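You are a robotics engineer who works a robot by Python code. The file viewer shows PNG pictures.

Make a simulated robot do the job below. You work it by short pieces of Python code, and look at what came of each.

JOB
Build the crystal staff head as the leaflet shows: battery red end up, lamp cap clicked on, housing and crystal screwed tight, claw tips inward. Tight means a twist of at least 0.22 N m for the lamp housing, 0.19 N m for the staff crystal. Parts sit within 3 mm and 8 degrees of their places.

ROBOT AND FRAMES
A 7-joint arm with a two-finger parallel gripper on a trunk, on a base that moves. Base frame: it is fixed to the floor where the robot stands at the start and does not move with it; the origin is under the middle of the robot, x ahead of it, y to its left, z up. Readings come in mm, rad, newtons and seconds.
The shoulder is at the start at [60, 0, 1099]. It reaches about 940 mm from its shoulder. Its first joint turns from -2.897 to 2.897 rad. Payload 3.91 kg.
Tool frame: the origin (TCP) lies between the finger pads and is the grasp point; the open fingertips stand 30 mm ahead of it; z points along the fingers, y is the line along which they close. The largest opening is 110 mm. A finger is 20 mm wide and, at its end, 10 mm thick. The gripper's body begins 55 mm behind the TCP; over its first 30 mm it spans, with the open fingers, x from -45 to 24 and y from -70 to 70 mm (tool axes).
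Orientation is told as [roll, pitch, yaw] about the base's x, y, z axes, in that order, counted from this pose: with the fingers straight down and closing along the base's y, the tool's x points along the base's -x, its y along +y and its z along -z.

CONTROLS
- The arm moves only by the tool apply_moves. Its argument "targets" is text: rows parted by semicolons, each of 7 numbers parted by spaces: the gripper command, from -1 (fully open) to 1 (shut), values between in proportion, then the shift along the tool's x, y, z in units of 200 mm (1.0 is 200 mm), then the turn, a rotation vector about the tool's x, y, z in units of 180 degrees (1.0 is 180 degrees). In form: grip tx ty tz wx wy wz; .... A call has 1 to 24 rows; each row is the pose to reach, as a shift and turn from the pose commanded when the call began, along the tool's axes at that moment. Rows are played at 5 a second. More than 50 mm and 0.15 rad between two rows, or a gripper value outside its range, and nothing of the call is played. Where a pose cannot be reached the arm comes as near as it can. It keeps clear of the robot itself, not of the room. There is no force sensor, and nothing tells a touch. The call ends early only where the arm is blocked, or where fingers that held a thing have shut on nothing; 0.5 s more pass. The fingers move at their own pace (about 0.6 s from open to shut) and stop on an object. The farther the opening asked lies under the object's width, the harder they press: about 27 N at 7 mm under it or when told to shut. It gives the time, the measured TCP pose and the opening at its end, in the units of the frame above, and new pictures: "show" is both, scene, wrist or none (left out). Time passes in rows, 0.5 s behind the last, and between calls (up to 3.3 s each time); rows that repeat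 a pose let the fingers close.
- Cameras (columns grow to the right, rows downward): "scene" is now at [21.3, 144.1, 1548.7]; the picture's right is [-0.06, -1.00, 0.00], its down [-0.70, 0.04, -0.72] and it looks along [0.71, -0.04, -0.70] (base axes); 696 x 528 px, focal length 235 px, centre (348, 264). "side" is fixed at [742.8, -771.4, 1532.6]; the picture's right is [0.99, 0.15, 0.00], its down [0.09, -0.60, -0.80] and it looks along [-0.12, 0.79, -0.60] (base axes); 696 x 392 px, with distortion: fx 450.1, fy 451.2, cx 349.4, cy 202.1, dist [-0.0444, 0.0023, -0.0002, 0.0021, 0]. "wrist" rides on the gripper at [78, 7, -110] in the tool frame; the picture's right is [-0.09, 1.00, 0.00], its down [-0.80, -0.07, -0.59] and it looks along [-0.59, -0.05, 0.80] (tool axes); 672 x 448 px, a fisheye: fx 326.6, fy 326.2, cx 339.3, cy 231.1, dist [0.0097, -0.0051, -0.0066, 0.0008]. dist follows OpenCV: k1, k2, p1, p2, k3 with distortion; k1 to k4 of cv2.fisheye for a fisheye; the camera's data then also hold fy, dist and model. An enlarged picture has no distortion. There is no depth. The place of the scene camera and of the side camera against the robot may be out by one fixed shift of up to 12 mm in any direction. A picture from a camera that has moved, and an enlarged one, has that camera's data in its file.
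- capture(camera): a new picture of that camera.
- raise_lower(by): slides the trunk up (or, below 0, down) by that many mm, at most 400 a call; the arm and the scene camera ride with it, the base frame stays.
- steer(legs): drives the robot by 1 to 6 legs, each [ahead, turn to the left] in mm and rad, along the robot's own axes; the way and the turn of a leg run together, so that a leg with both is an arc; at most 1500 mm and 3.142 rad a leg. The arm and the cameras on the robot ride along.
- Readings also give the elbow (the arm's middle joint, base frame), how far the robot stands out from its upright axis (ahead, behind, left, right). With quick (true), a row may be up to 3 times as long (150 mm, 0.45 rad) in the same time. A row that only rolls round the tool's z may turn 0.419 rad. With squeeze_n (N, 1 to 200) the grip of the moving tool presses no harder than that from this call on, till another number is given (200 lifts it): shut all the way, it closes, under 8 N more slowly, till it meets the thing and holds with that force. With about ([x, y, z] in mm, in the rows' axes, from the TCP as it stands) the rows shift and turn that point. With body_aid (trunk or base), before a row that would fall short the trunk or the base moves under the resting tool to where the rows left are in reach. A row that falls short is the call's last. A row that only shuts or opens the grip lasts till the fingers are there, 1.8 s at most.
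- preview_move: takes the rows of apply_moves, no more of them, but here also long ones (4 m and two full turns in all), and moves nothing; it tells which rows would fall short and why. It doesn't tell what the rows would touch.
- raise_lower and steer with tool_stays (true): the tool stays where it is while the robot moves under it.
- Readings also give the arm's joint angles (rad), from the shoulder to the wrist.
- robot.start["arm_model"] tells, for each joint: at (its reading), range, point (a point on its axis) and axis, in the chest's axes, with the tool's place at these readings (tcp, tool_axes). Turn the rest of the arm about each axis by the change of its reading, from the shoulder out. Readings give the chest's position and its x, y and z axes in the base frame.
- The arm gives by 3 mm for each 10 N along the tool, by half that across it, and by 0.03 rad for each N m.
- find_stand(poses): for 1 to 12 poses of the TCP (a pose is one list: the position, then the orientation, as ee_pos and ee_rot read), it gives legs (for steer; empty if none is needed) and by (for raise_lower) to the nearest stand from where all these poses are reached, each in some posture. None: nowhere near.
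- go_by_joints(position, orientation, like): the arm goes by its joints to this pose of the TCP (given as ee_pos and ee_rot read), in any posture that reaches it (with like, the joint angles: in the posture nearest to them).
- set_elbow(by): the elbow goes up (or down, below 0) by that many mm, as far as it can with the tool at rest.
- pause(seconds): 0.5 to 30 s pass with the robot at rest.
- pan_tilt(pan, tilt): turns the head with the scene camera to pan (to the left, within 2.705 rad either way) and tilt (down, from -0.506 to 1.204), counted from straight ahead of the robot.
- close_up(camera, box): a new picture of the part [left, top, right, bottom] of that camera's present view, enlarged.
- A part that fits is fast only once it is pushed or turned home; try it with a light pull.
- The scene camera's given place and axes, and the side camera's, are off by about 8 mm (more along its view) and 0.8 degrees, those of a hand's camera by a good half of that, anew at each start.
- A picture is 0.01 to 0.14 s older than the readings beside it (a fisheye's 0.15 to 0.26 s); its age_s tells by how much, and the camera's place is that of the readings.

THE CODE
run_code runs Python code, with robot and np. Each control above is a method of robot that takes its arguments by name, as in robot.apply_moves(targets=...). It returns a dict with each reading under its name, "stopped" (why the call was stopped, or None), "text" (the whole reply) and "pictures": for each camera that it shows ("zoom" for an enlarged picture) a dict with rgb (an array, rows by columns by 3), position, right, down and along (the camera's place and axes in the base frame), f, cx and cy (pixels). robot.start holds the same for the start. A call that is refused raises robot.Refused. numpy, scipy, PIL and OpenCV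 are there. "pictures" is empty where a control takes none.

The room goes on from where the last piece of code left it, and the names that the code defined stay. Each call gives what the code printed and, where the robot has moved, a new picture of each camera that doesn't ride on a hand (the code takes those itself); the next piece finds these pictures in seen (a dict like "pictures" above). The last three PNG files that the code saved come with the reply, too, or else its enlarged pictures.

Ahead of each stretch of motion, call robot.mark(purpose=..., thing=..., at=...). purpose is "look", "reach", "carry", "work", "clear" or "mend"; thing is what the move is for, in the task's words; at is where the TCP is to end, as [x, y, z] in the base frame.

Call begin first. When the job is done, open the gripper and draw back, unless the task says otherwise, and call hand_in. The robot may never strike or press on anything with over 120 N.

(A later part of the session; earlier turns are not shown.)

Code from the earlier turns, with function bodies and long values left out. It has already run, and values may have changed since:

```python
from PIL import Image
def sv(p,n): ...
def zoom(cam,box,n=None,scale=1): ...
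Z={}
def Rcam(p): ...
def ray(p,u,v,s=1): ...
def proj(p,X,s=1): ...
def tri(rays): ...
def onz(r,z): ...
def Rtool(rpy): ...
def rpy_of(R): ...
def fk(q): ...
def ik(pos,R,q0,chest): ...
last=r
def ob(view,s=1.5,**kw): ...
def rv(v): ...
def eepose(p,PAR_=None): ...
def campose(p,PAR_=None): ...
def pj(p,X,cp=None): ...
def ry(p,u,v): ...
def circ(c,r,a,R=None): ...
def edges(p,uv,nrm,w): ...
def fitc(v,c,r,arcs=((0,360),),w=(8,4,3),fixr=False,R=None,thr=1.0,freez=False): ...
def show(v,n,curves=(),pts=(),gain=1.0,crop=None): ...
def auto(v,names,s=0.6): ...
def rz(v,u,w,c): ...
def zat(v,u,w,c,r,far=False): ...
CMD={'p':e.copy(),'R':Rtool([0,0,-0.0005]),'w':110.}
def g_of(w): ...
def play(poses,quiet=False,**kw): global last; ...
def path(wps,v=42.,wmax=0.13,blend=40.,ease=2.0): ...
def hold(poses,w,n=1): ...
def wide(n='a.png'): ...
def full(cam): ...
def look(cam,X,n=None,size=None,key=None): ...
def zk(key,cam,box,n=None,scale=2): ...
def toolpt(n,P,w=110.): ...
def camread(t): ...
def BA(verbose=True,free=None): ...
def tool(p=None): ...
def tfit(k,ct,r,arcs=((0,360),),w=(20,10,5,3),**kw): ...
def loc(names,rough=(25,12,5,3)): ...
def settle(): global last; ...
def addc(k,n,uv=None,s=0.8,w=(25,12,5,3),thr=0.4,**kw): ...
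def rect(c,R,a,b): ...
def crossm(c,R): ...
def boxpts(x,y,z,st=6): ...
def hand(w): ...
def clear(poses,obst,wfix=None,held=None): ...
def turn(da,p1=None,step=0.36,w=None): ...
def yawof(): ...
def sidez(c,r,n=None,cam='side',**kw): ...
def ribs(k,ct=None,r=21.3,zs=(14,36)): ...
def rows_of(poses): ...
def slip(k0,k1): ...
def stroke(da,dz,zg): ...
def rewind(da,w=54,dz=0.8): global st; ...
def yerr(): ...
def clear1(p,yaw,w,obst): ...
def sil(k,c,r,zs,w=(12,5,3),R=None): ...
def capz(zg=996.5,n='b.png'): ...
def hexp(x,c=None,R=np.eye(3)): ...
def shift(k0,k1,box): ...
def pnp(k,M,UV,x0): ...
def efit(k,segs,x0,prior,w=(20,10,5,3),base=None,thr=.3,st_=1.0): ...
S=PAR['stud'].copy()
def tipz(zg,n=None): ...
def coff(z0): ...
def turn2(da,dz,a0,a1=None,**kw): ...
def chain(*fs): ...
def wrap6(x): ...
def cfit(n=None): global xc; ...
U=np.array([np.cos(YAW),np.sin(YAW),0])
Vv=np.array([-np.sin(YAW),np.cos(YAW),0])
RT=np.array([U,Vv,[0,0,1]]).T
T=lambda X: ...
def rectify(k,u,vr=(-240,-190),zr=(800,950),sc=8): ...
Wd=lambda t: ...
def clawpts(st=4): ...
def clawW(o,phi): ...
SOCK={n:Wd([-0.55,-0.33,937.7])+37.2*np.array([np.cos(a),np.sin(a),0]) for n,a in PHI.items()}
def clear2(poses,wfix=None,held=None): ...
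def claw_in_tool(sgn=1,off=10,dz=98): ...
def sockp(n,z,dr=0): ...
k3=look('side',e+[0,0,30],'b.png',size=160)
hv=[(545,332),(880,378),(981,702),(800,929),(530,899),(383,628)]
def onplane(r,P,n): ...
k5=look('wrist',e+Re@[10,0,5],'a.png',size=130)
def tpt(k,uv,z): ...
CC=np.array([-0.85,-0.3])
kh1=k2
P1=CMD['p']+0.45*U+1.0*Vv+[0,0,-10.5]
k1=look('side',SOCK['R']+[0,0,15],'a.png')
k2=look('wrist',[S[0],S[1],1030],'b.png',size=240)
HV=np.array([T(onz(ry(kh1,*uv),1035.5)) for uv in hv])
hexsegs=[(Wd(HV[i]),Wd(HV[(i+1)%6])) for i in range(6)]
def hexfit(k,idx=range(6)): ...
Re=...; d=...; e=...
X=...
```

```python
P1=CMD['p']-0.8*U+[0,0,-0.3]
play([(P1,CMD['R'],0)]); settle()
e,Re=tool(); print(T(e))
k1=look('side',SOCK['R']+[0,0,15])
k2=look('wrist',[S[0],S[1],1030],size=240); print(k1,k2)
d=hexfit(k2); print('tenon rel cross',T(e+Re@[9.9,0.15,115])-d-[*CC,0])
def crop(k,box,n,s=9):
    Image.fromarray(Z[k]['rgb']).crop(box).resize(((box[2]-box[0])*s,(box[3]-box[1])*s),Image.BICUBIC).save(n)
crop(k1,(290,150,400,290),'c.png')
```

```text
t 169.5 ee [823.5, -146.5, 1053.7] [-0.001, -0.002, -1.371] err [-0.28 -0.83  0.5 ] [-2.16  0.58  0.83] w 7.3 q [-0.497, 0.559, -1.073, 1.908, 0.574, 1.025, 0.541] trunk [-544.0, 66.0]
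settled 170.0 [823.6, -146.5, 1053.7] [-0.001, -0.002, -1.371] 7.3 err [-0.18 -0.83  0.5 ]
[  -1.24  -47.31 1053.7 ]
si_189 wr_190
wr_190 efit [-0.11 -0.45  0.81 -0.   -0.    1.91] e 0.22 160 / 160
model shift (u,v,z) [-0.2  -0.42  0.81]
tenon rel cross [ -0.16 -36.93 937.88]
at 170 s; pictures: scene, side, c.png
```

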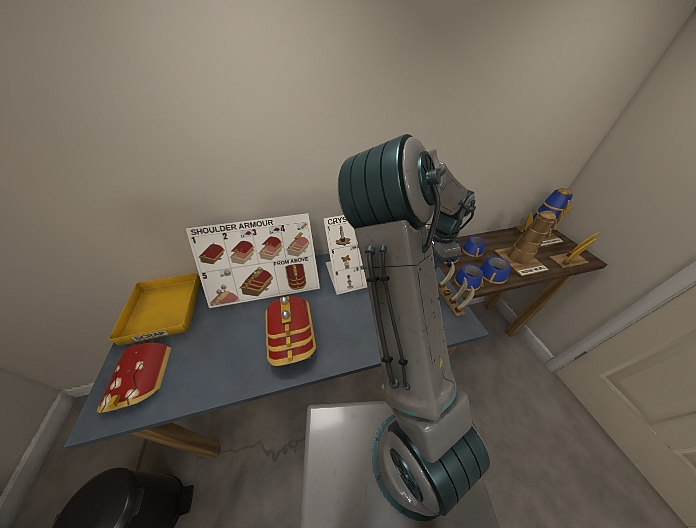

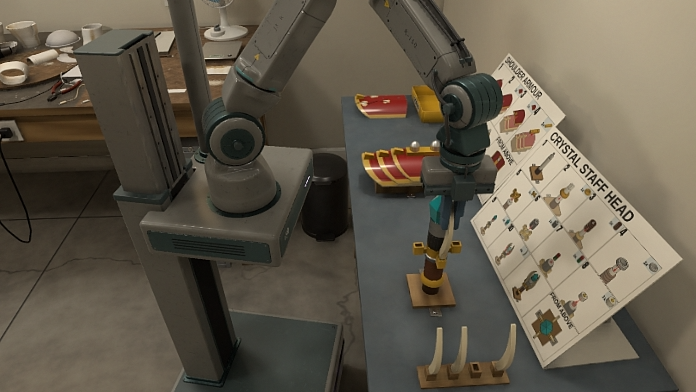

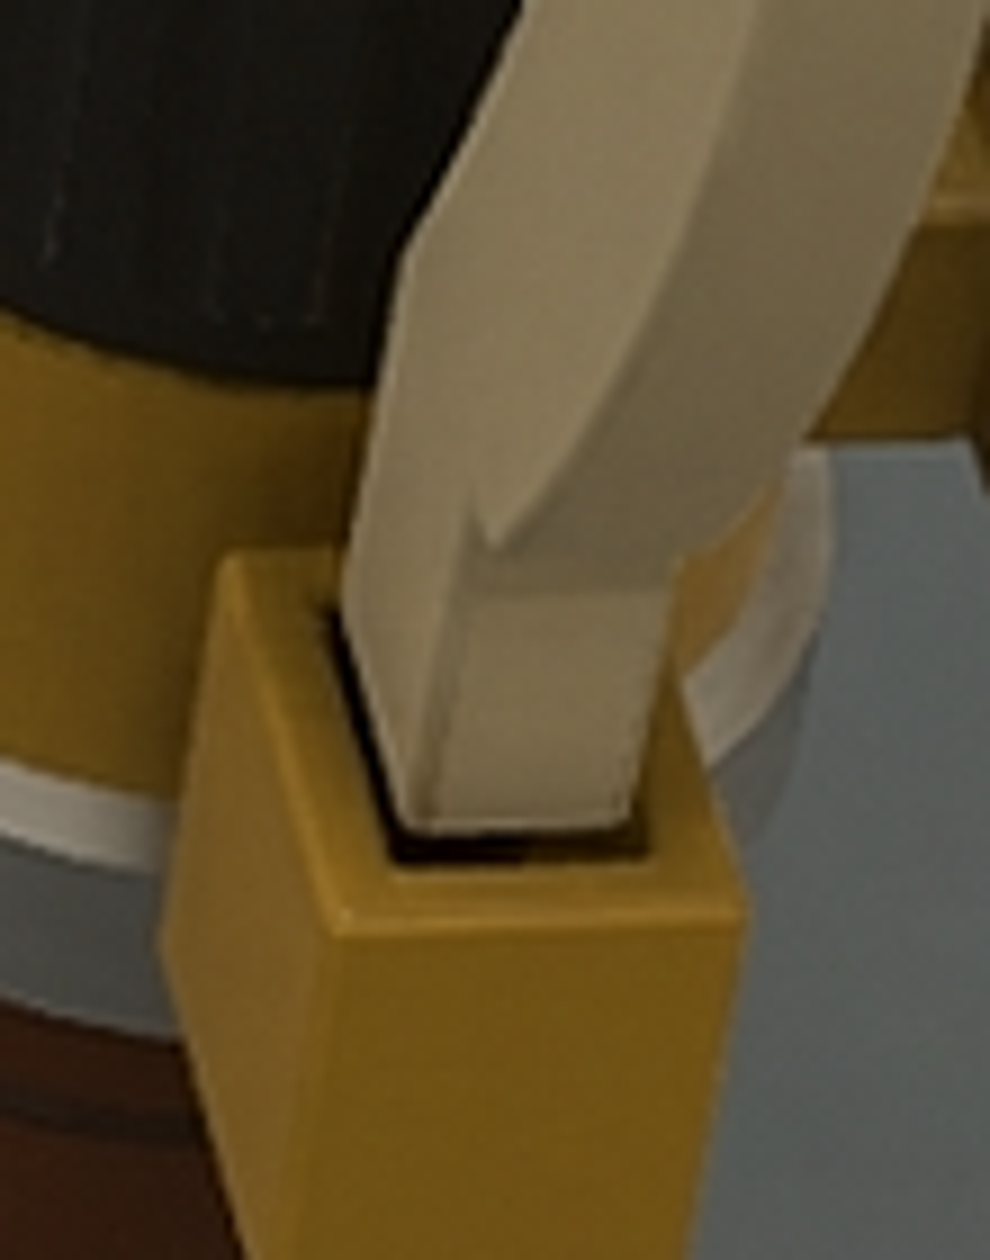

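```python
P0=CMD['p']-0.3*Vv
play([(P0+[0,0,-dz],CMD['R'],0) for dz in (1.5,3.5,5.5)])
if last['ee_pos'][2]-CMD['p'][2]<2.6:
    play([(P0+[0,0,-dz],CMD['R'],0) for dz in (9,12.5,15.5)])
e,Re=tool(); print(T(e))
k1=look('side',SOCK['R']+[0,0,15],'a.png')
k2=look('wrist',[S[0],S[1],1030],'b.png',size=240); print(k1,k2)
d=hexfit(k2); print('tenon rel cross',T(e+Re@[9.9,0.15,115])-d-[*CC,0])
crop(k1,(290,150,400,290),'c.png')
```

```text
t 170.9 ee [823.9, -146.3, 1048.5] [-0.001, -0.002, -1.371] err [ 0.06 -0.34  0.8 ] [-2.16  0.58  0.83] w 7.3 q [-0.49, 0.565, -1.065, 1.911, 0.583, 1.014, 0.534] trunk [-544.0, 66.0]
t 171.8 ee [823.4, -145.3, 1038.9] [-0.001, -0.002, -1.369] err [-0.44  0.66  1.2 ] [-2.16  0.58  2.83] w 7.3 q [-0.48, 0.576, -1.047, 1.925, 0.597, 0.991, 0.522] trunk [-544.0, 66.0]
[  -1.2  -46.1 1038.9]
si_191 wr_192
wr_192 efit [-0.22  0.66 -0.68 -0.   -0.    1.63] e 0.28 160 / 160
model shift (u,v,z) [-0.08  0.69 -0.68]
tenon rel cross [ -0.25 -36.82 924.56]
at 172 s; pictures: scene, side, a.png, b.png, c.png
```

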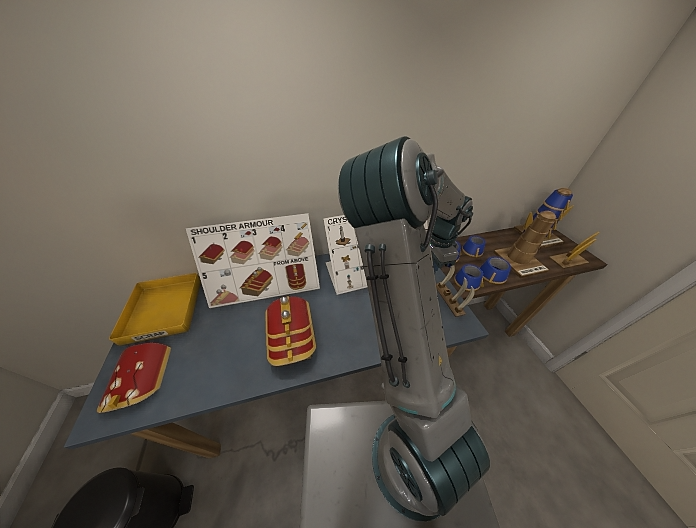

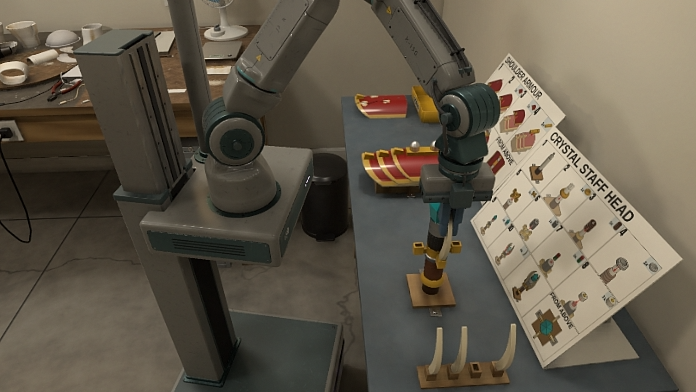

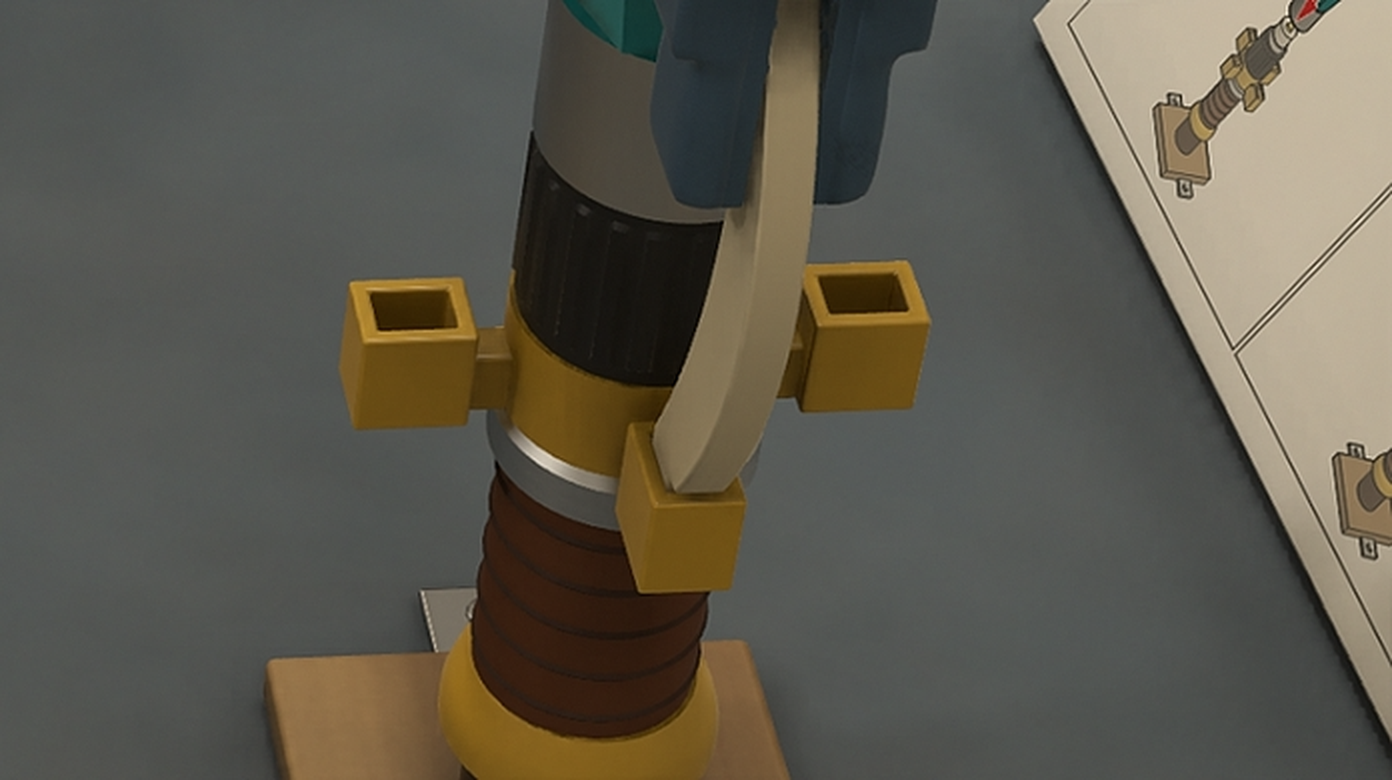

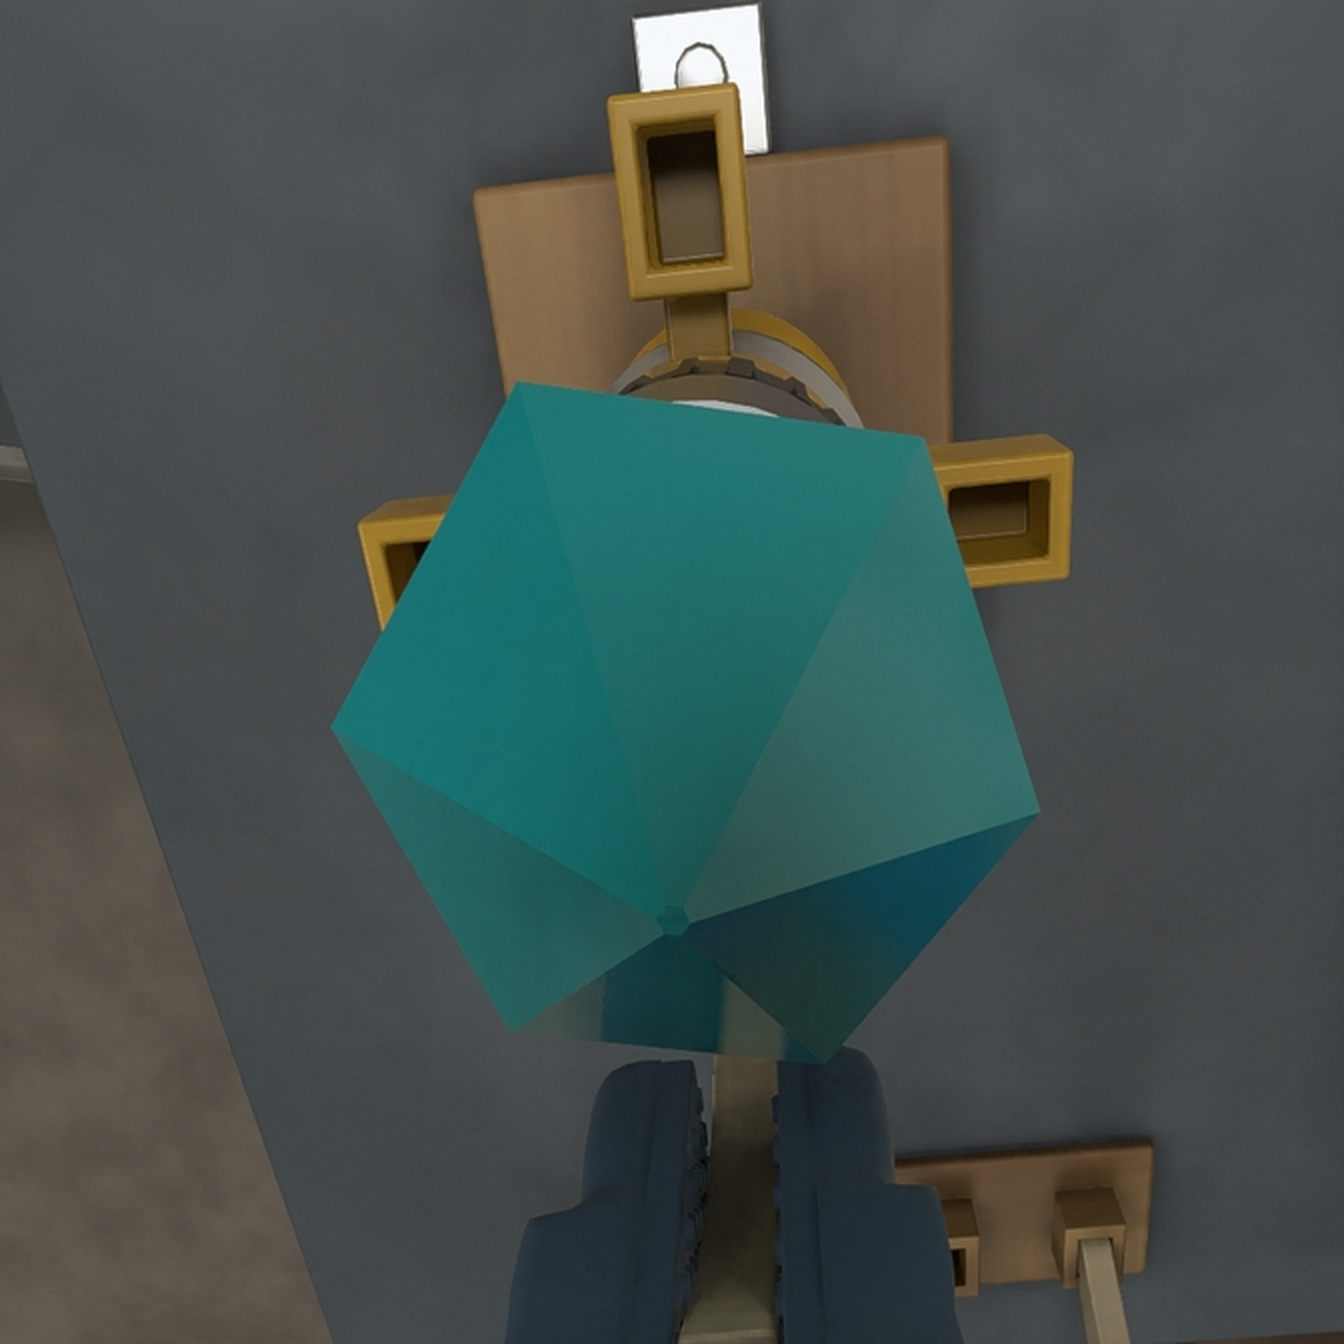

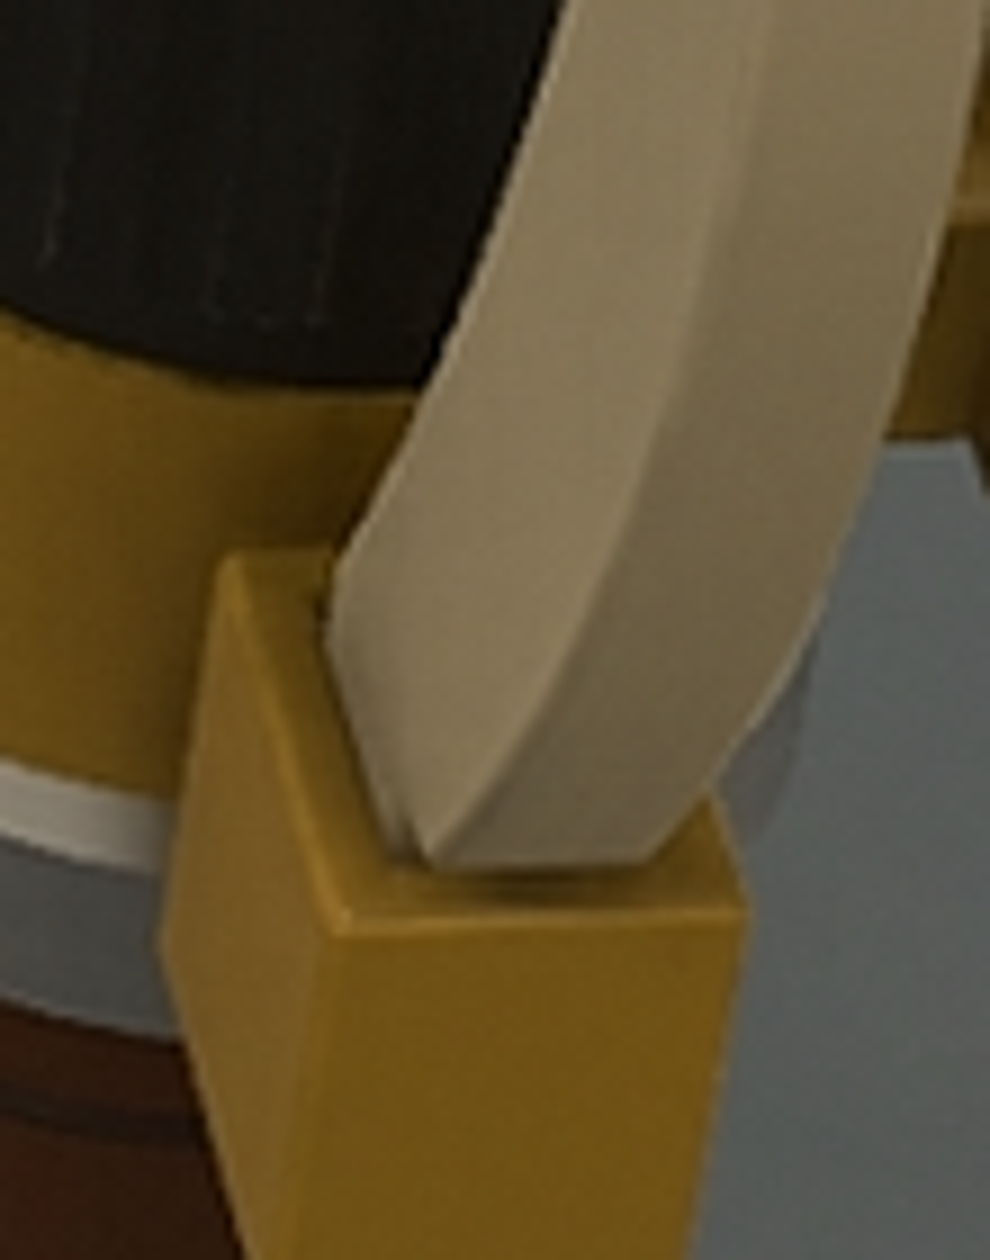

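```python
ka=k1
robot.mark(purpose='work',thing='first claw',at=[*P0[:2].tolist(),1037])
play([(np.array([*P0[:2],z]),CMD['R'],0) for z in (1035.5,1033,1031)]); settle()
e,Re=tool(); print(T(e))
k1=look('side',SOCK['R']+[0,0,15],'a.png')
k2=look('wrist',[S[0],S[1],1030],size=240); print(k1,k2)
d=hexfit(k2); print('tenon rel cross',T(e+Re@[9.9,0.15,115])-d-[*CC,0])
k5=look('wrist',e+Re@[10,0,5],'b.png',size=130); print(pj(k5,e+Re@[9.69,-3.72,-18.62]),pj(k5,e+Re@[9.68,3.99,-18.62]))
crop(k1,(290,150,400,290),'c.png')
```

```text
t 172.5 ee [824.0, -146.9, 1037.3] [0.001, 0.0, -1.371] err [ 0.16 -0.94  6.3 ] [ 0.2  -0.98  0.83] w 7.3 q [-0.469, 0.581, -1.04, 1.923, 0.604, 0.99, 0.518] trunk [-544.0, 66.0]
settled 173.0 [824.1, -146.9, 1037.3] [0.001, 0.0, -1.371] 7.3 err [ 0.26 -0.94  6.3 ]
[  -0.83  -47.8  1037.3 ]
si_193 wr_194
wr_194 efit [ 0.54 -0.32  1.09 -0.   -0.    1.31] e 0.26 160 / 160
model shift (u,v,z) [ 0.46 -0.42  1.09]
tenon rel cross [ -0.18 -37.18 921.21]
[ 560.46 1074.35] [ 783.78 1057.69]
at 173 s; pictures: scene, side, a.png, b.png, c.png
```

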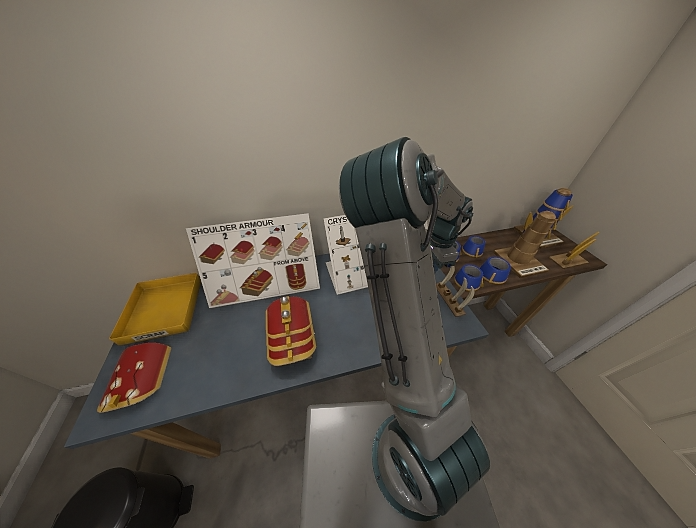

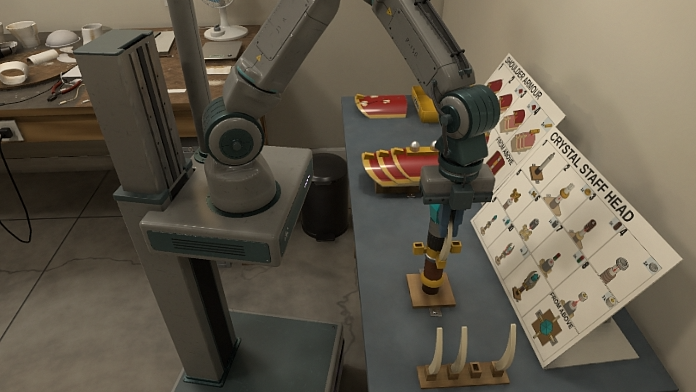

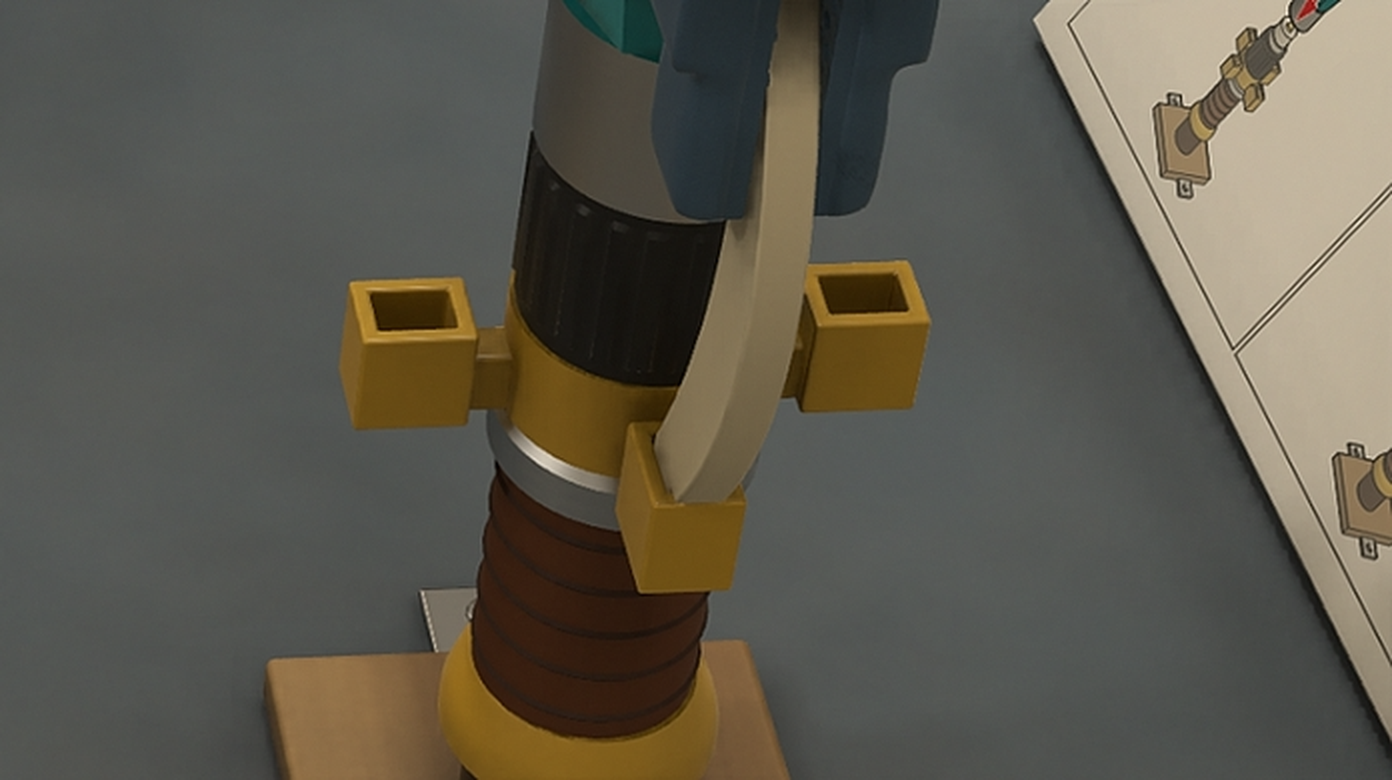

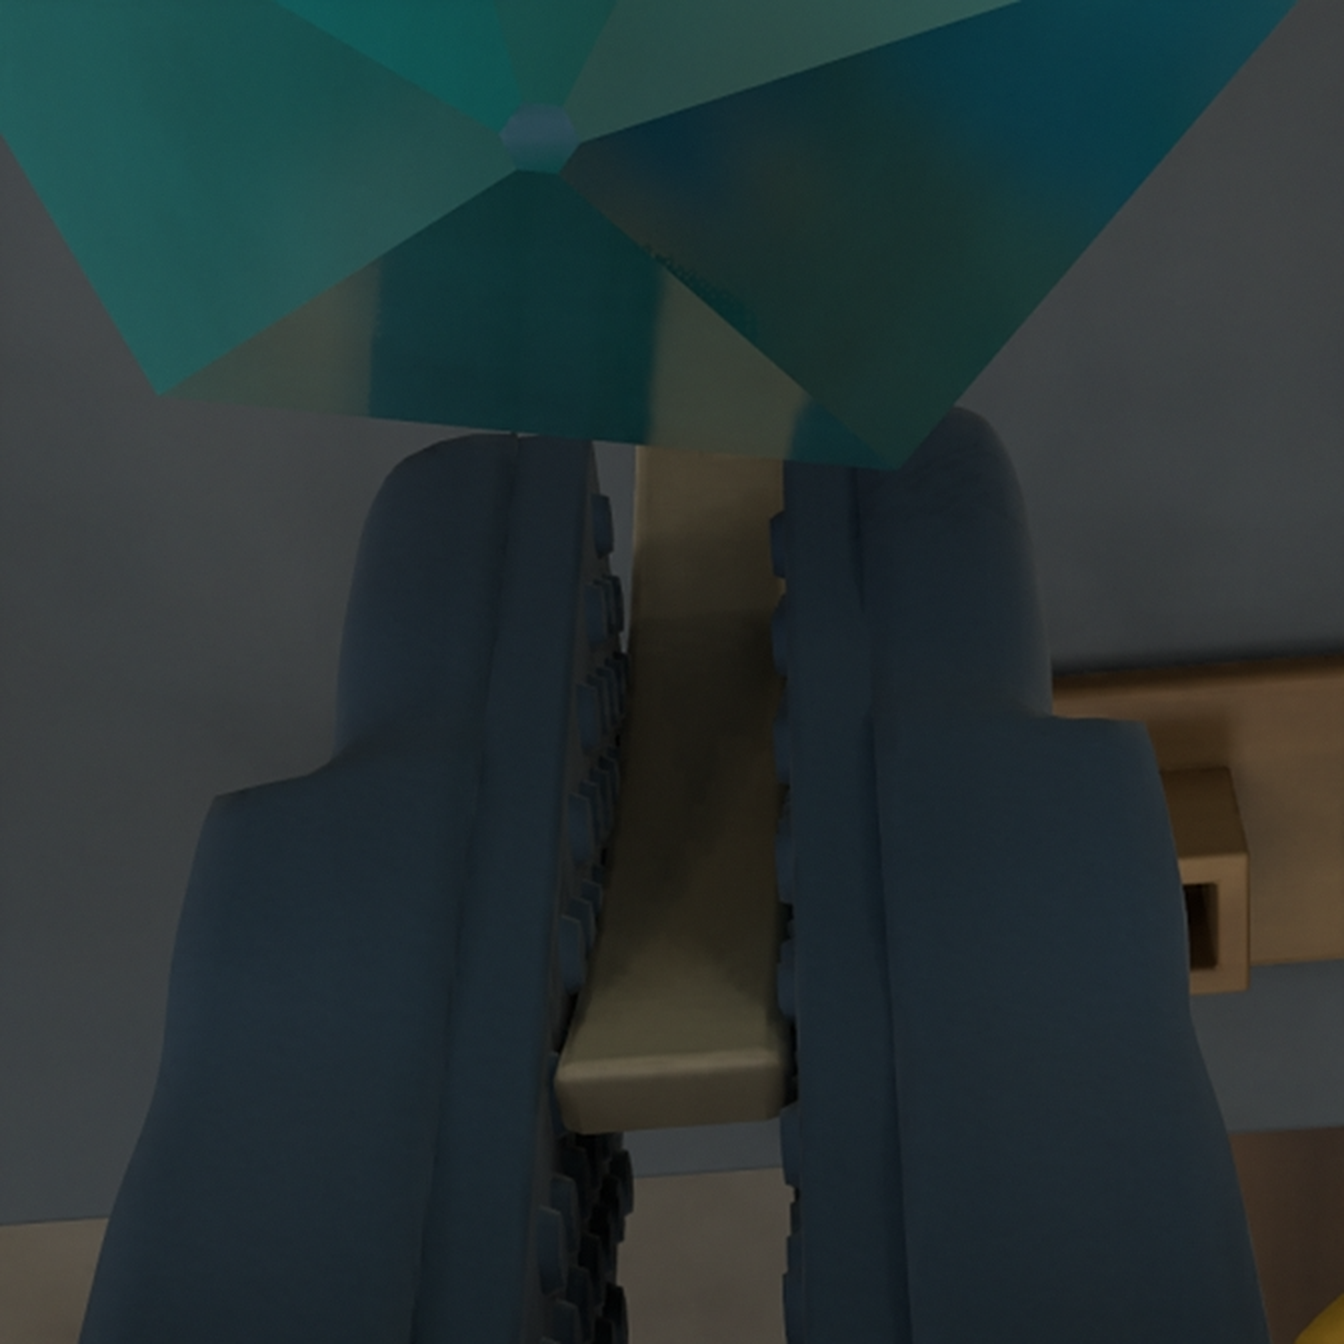

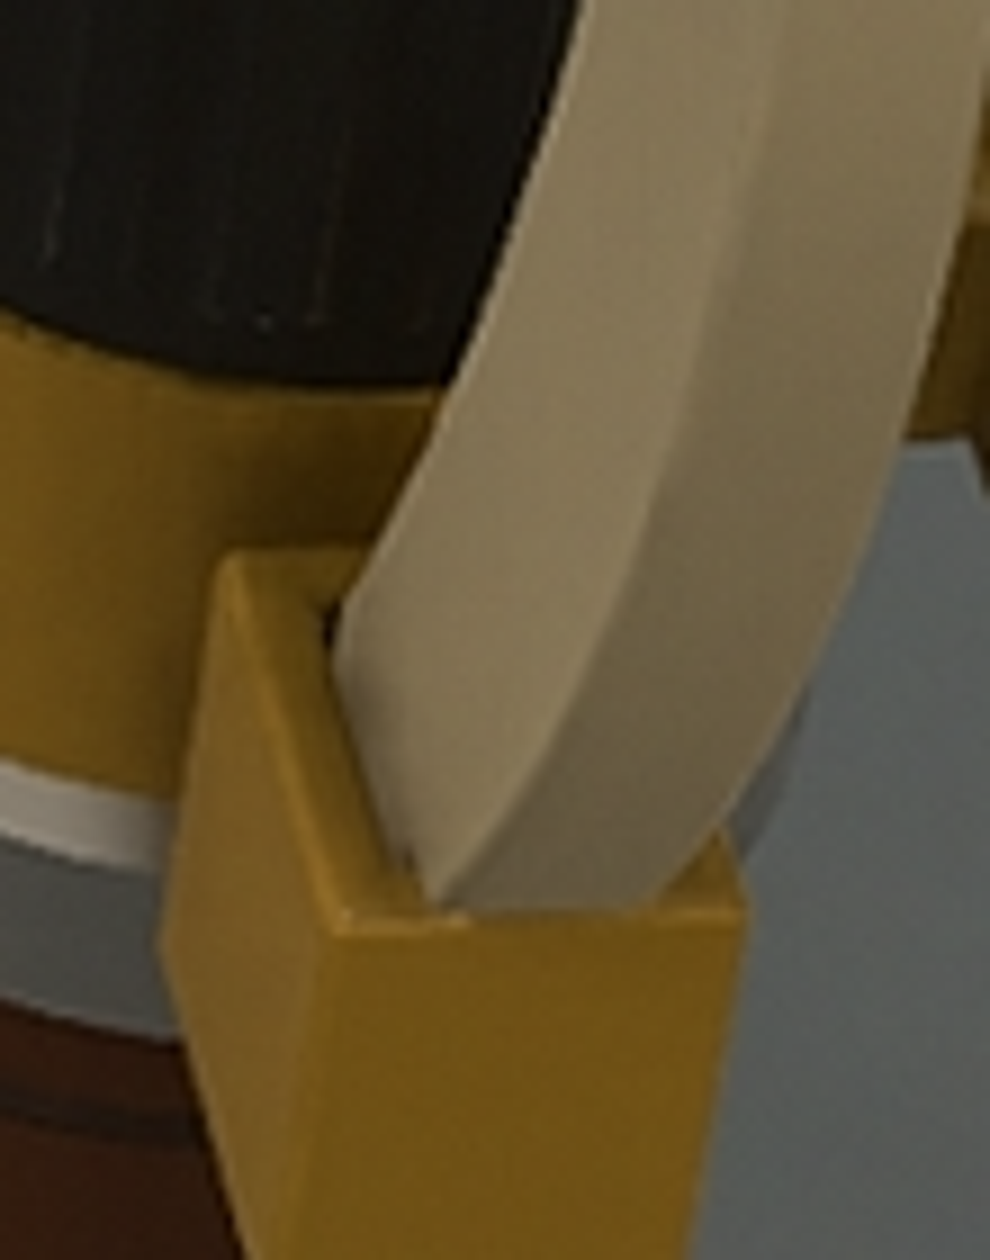

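```python
kb=k1
play([(np.array([*P0[:2],z]),CMD['R'],0) for z in (1036,1039.5)]); settle()
e,Re=tool(); print(T(e))
k1=look('side',SOCK['R']+[0,0,15],'a.png')
k2=look('wrist',[S[0],S[1],1030],size=240); print(k1,k2)
d=hexfit(k2); print('tenon rel cross',T(e+Re@[9.9,0.15,115])-d-[*CC,0])
crop(k1,(290,150,400,290),'c.png')
```

```text
t 173.8 ee [823.6, -145.3, 1040.1] [-0.001, -0.002, -1.371] err [-0.24  0.66  0.6 ] [-2.16  0.58  0.83] w 7.3 q [-0.49, 0.585, -1.068, 1.92, 0.607, 1.004, 0.515] trunk [-544.0, 66.0]
settled 174.3 [823.7, -145.3, 1040.0] [-0.001, -0.002, -1.371] 7.3 err [-0.14  0.66  0.5 ]
[  -0.9   -46.16 1040.  ]
si_196 wr_197
wr_197 efit [-0.12  1.05  0.73 -0.   -0.    1.53] e 0.24 160 / 160
model shift (u,v,z) [0.09 1.06 0.73]
tenon rel cross [ -0.11 -37.24 924.26]
at 174 s; pictures: scene, side, a.png, c.png
```

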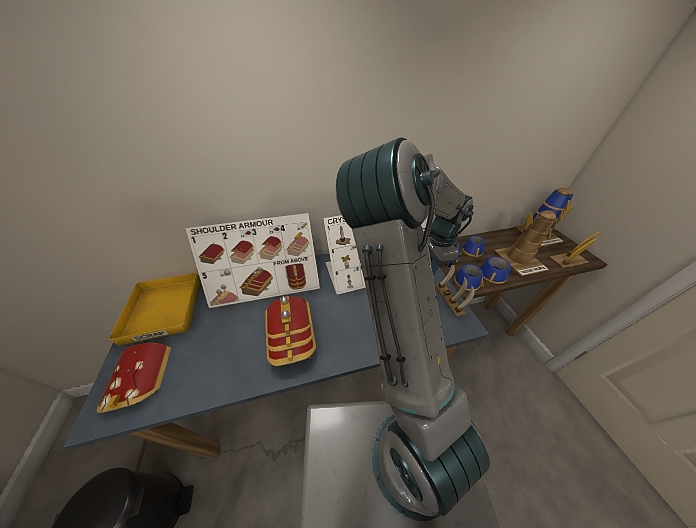

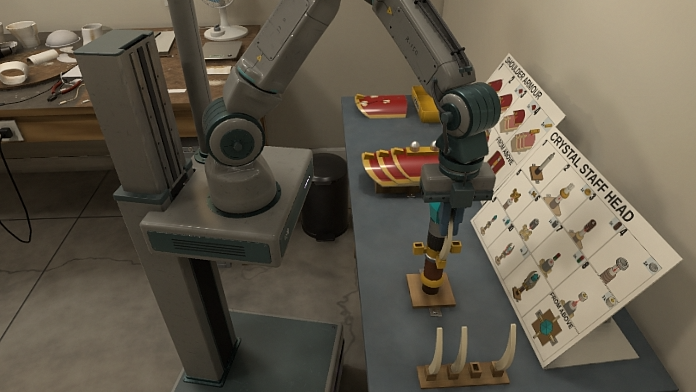

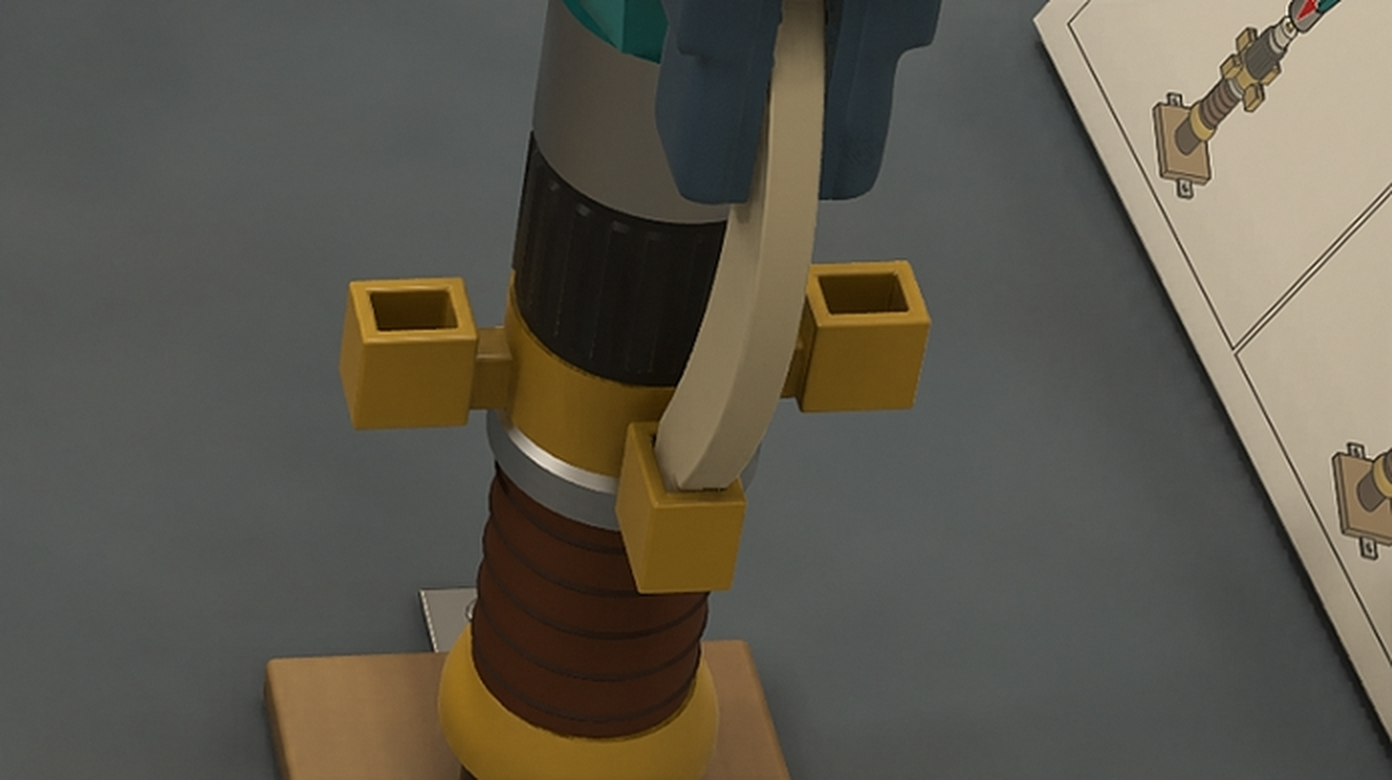

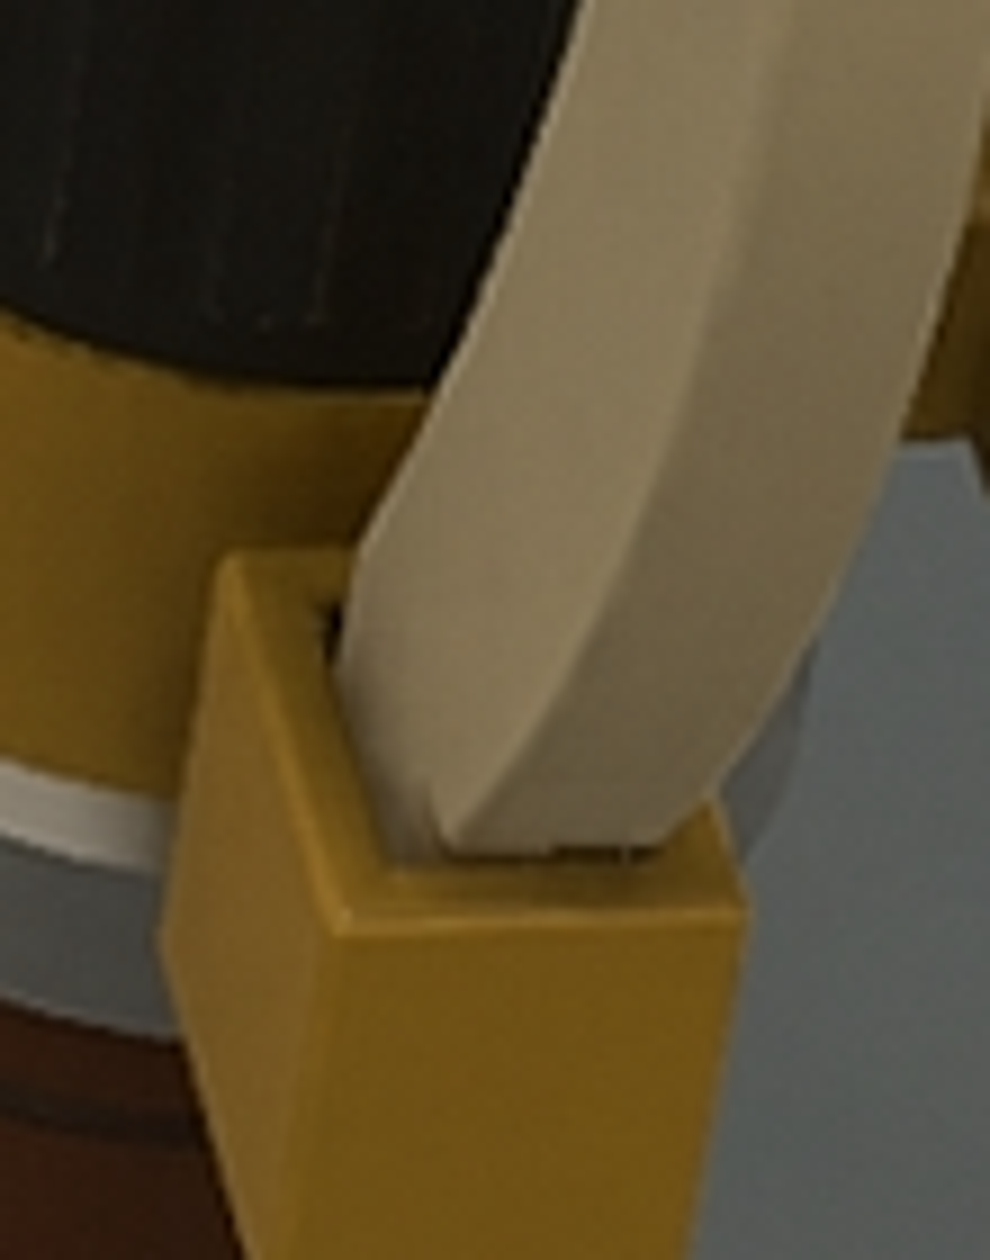

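```python
zk('lf1','side',[470,150,690,370],'a.png')
zk('lf2','side',[495,250,615,350],'b.png')
zk('lf3','side',[540,235,660,335],'c.png')
```

```text
at 174 s; pictures: a.png, b.png, c.png
```

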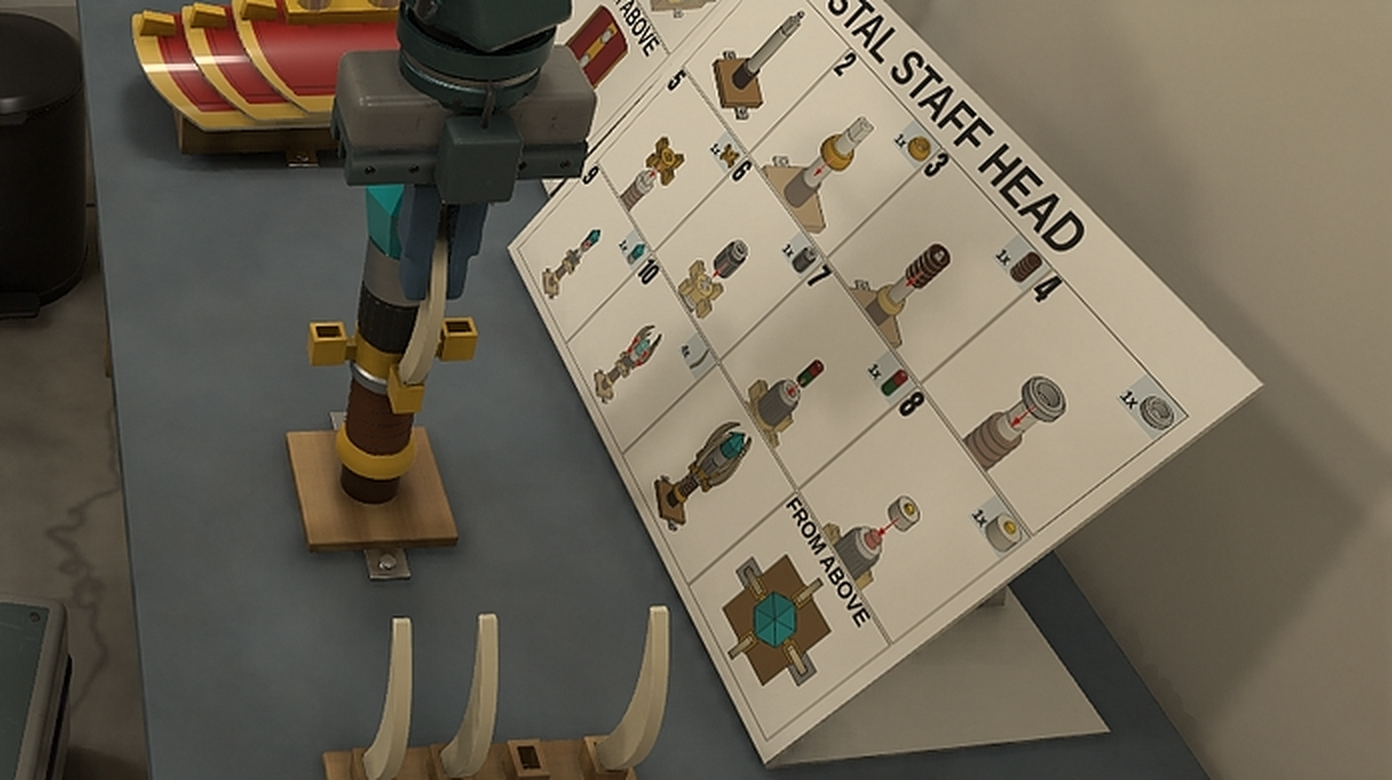

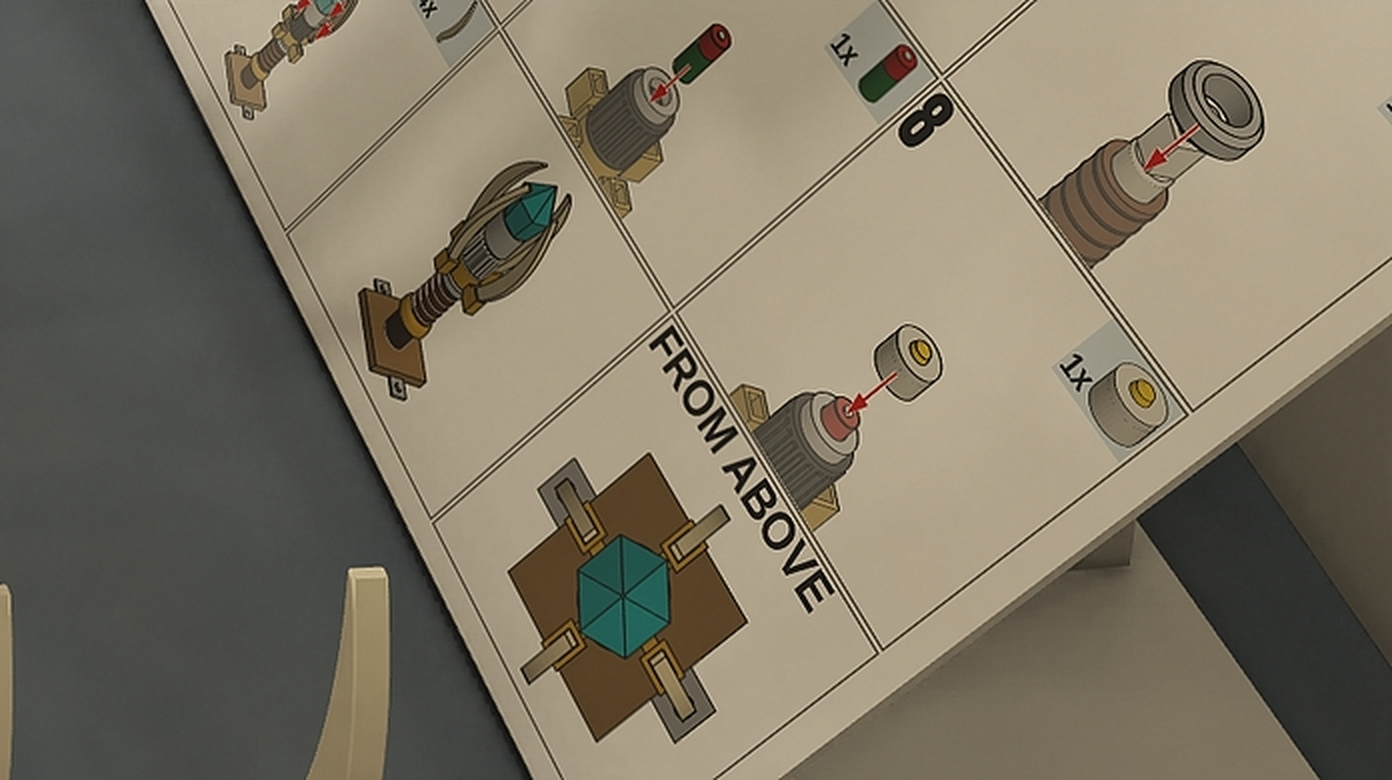

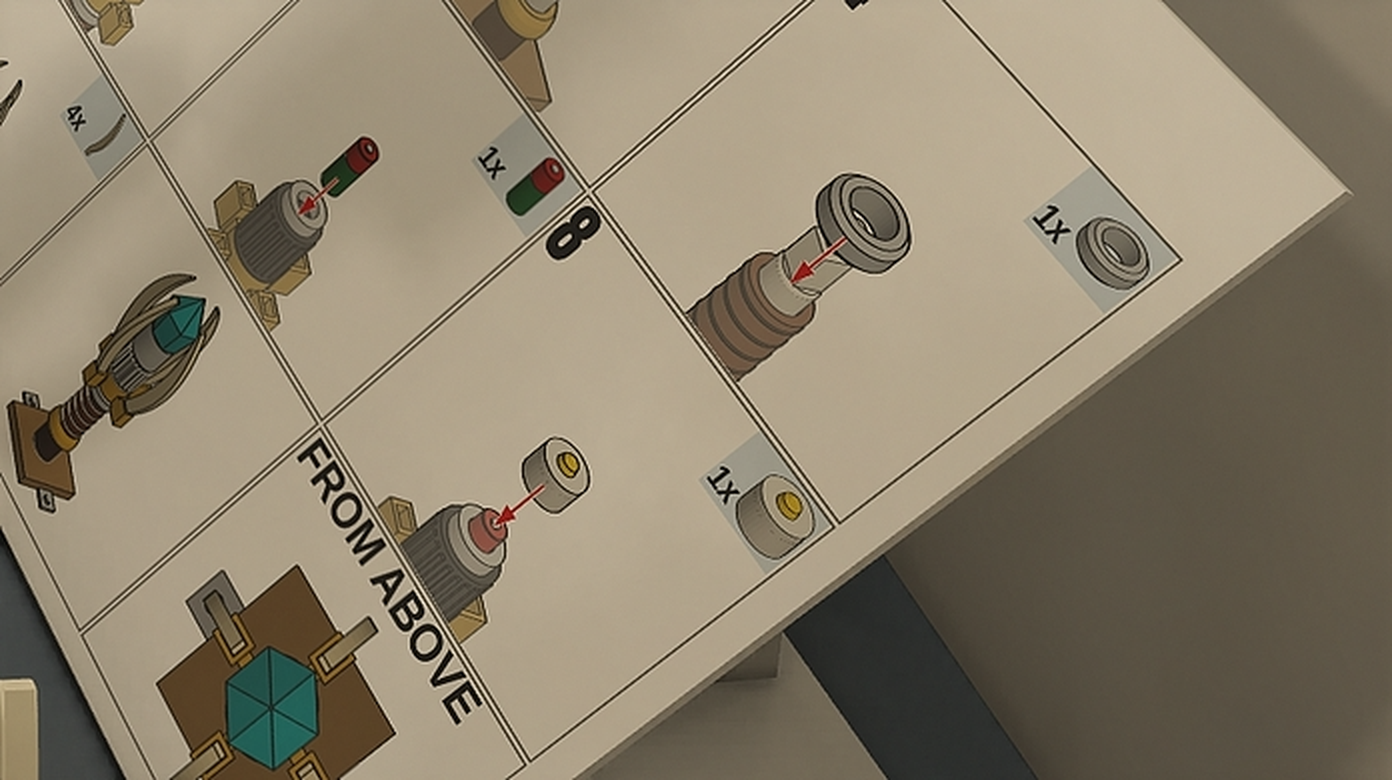

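```python
kc=k1
robot.mark(purpose='work',thing='first claw',at=[*P0[:2].tolist(),1036.5])
play([(np.array([*P0[:2],z]),CMD['R'],0) for z in (1045,1049.5,1049.5,1045,1040,1036,1032.5,1030,1028)]); settle()
e,Re=tool(); print(T(e))
k1=look('side',SOCK['R']+[0,0,15],'a.png')
k2=look('wrist',[S[0],S[1],1030],size=240); print(k1,k2)
d=hexfit(k2); print('tenon rel cross',T(e+Re@[9.9,0.15,115])-d-[*CC,0])
k5=look('wrist',e+Re@[10,0,5],'b.png',size=130); print(pj(k5,e+Re@[9.69,-3.72,-18.62]),pj(k5,e+Re@[9.68,3.99,-18.62]))
crop(k1,(290,150,400,290),'c.png')
for k in (ka,kc,k1): print(k,shift(kb,k,(660,20,940,230)))
```

```text
t 176.3 ee [824.8, -147.4, 1035.4] [0.004, 0.0, -1.37] err [ 0.96 -1.44  7.4 ] [ 0.79 -3.92  1.83] w 7.3 q [-0.471, 0.588, -1.051, 1.92, 0.618, 0.997, 0.506] trunk [-544.0, 66.0]
settled 176.8 [824.8, -147.3, 1035.4] [0.004, -0.002, -1.37] 7.3 err [ 0.96 -1.34  7.4 ]
[  -0.22  -48.33 1035.4 ]
si_198 wr_199
wr_199 efit [ 0.57 -0.09 -0.71 -0.   -0.    3.43] e 0.24 160 / 160
model shift (u,v,z) [ 0.55 -0.2  -0.71]
tenon rel cross [  0.68 -38.16 921.09]
[ 560.46 1074.35] [ 783.78 1057.69]
si_191 [ -0.36 -11.98]
si_196 [  4.36 -16.16]
si_198 [3.98 3.46]
at 177 s; pictures: scene, side, a.png, b.png, c.png
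```

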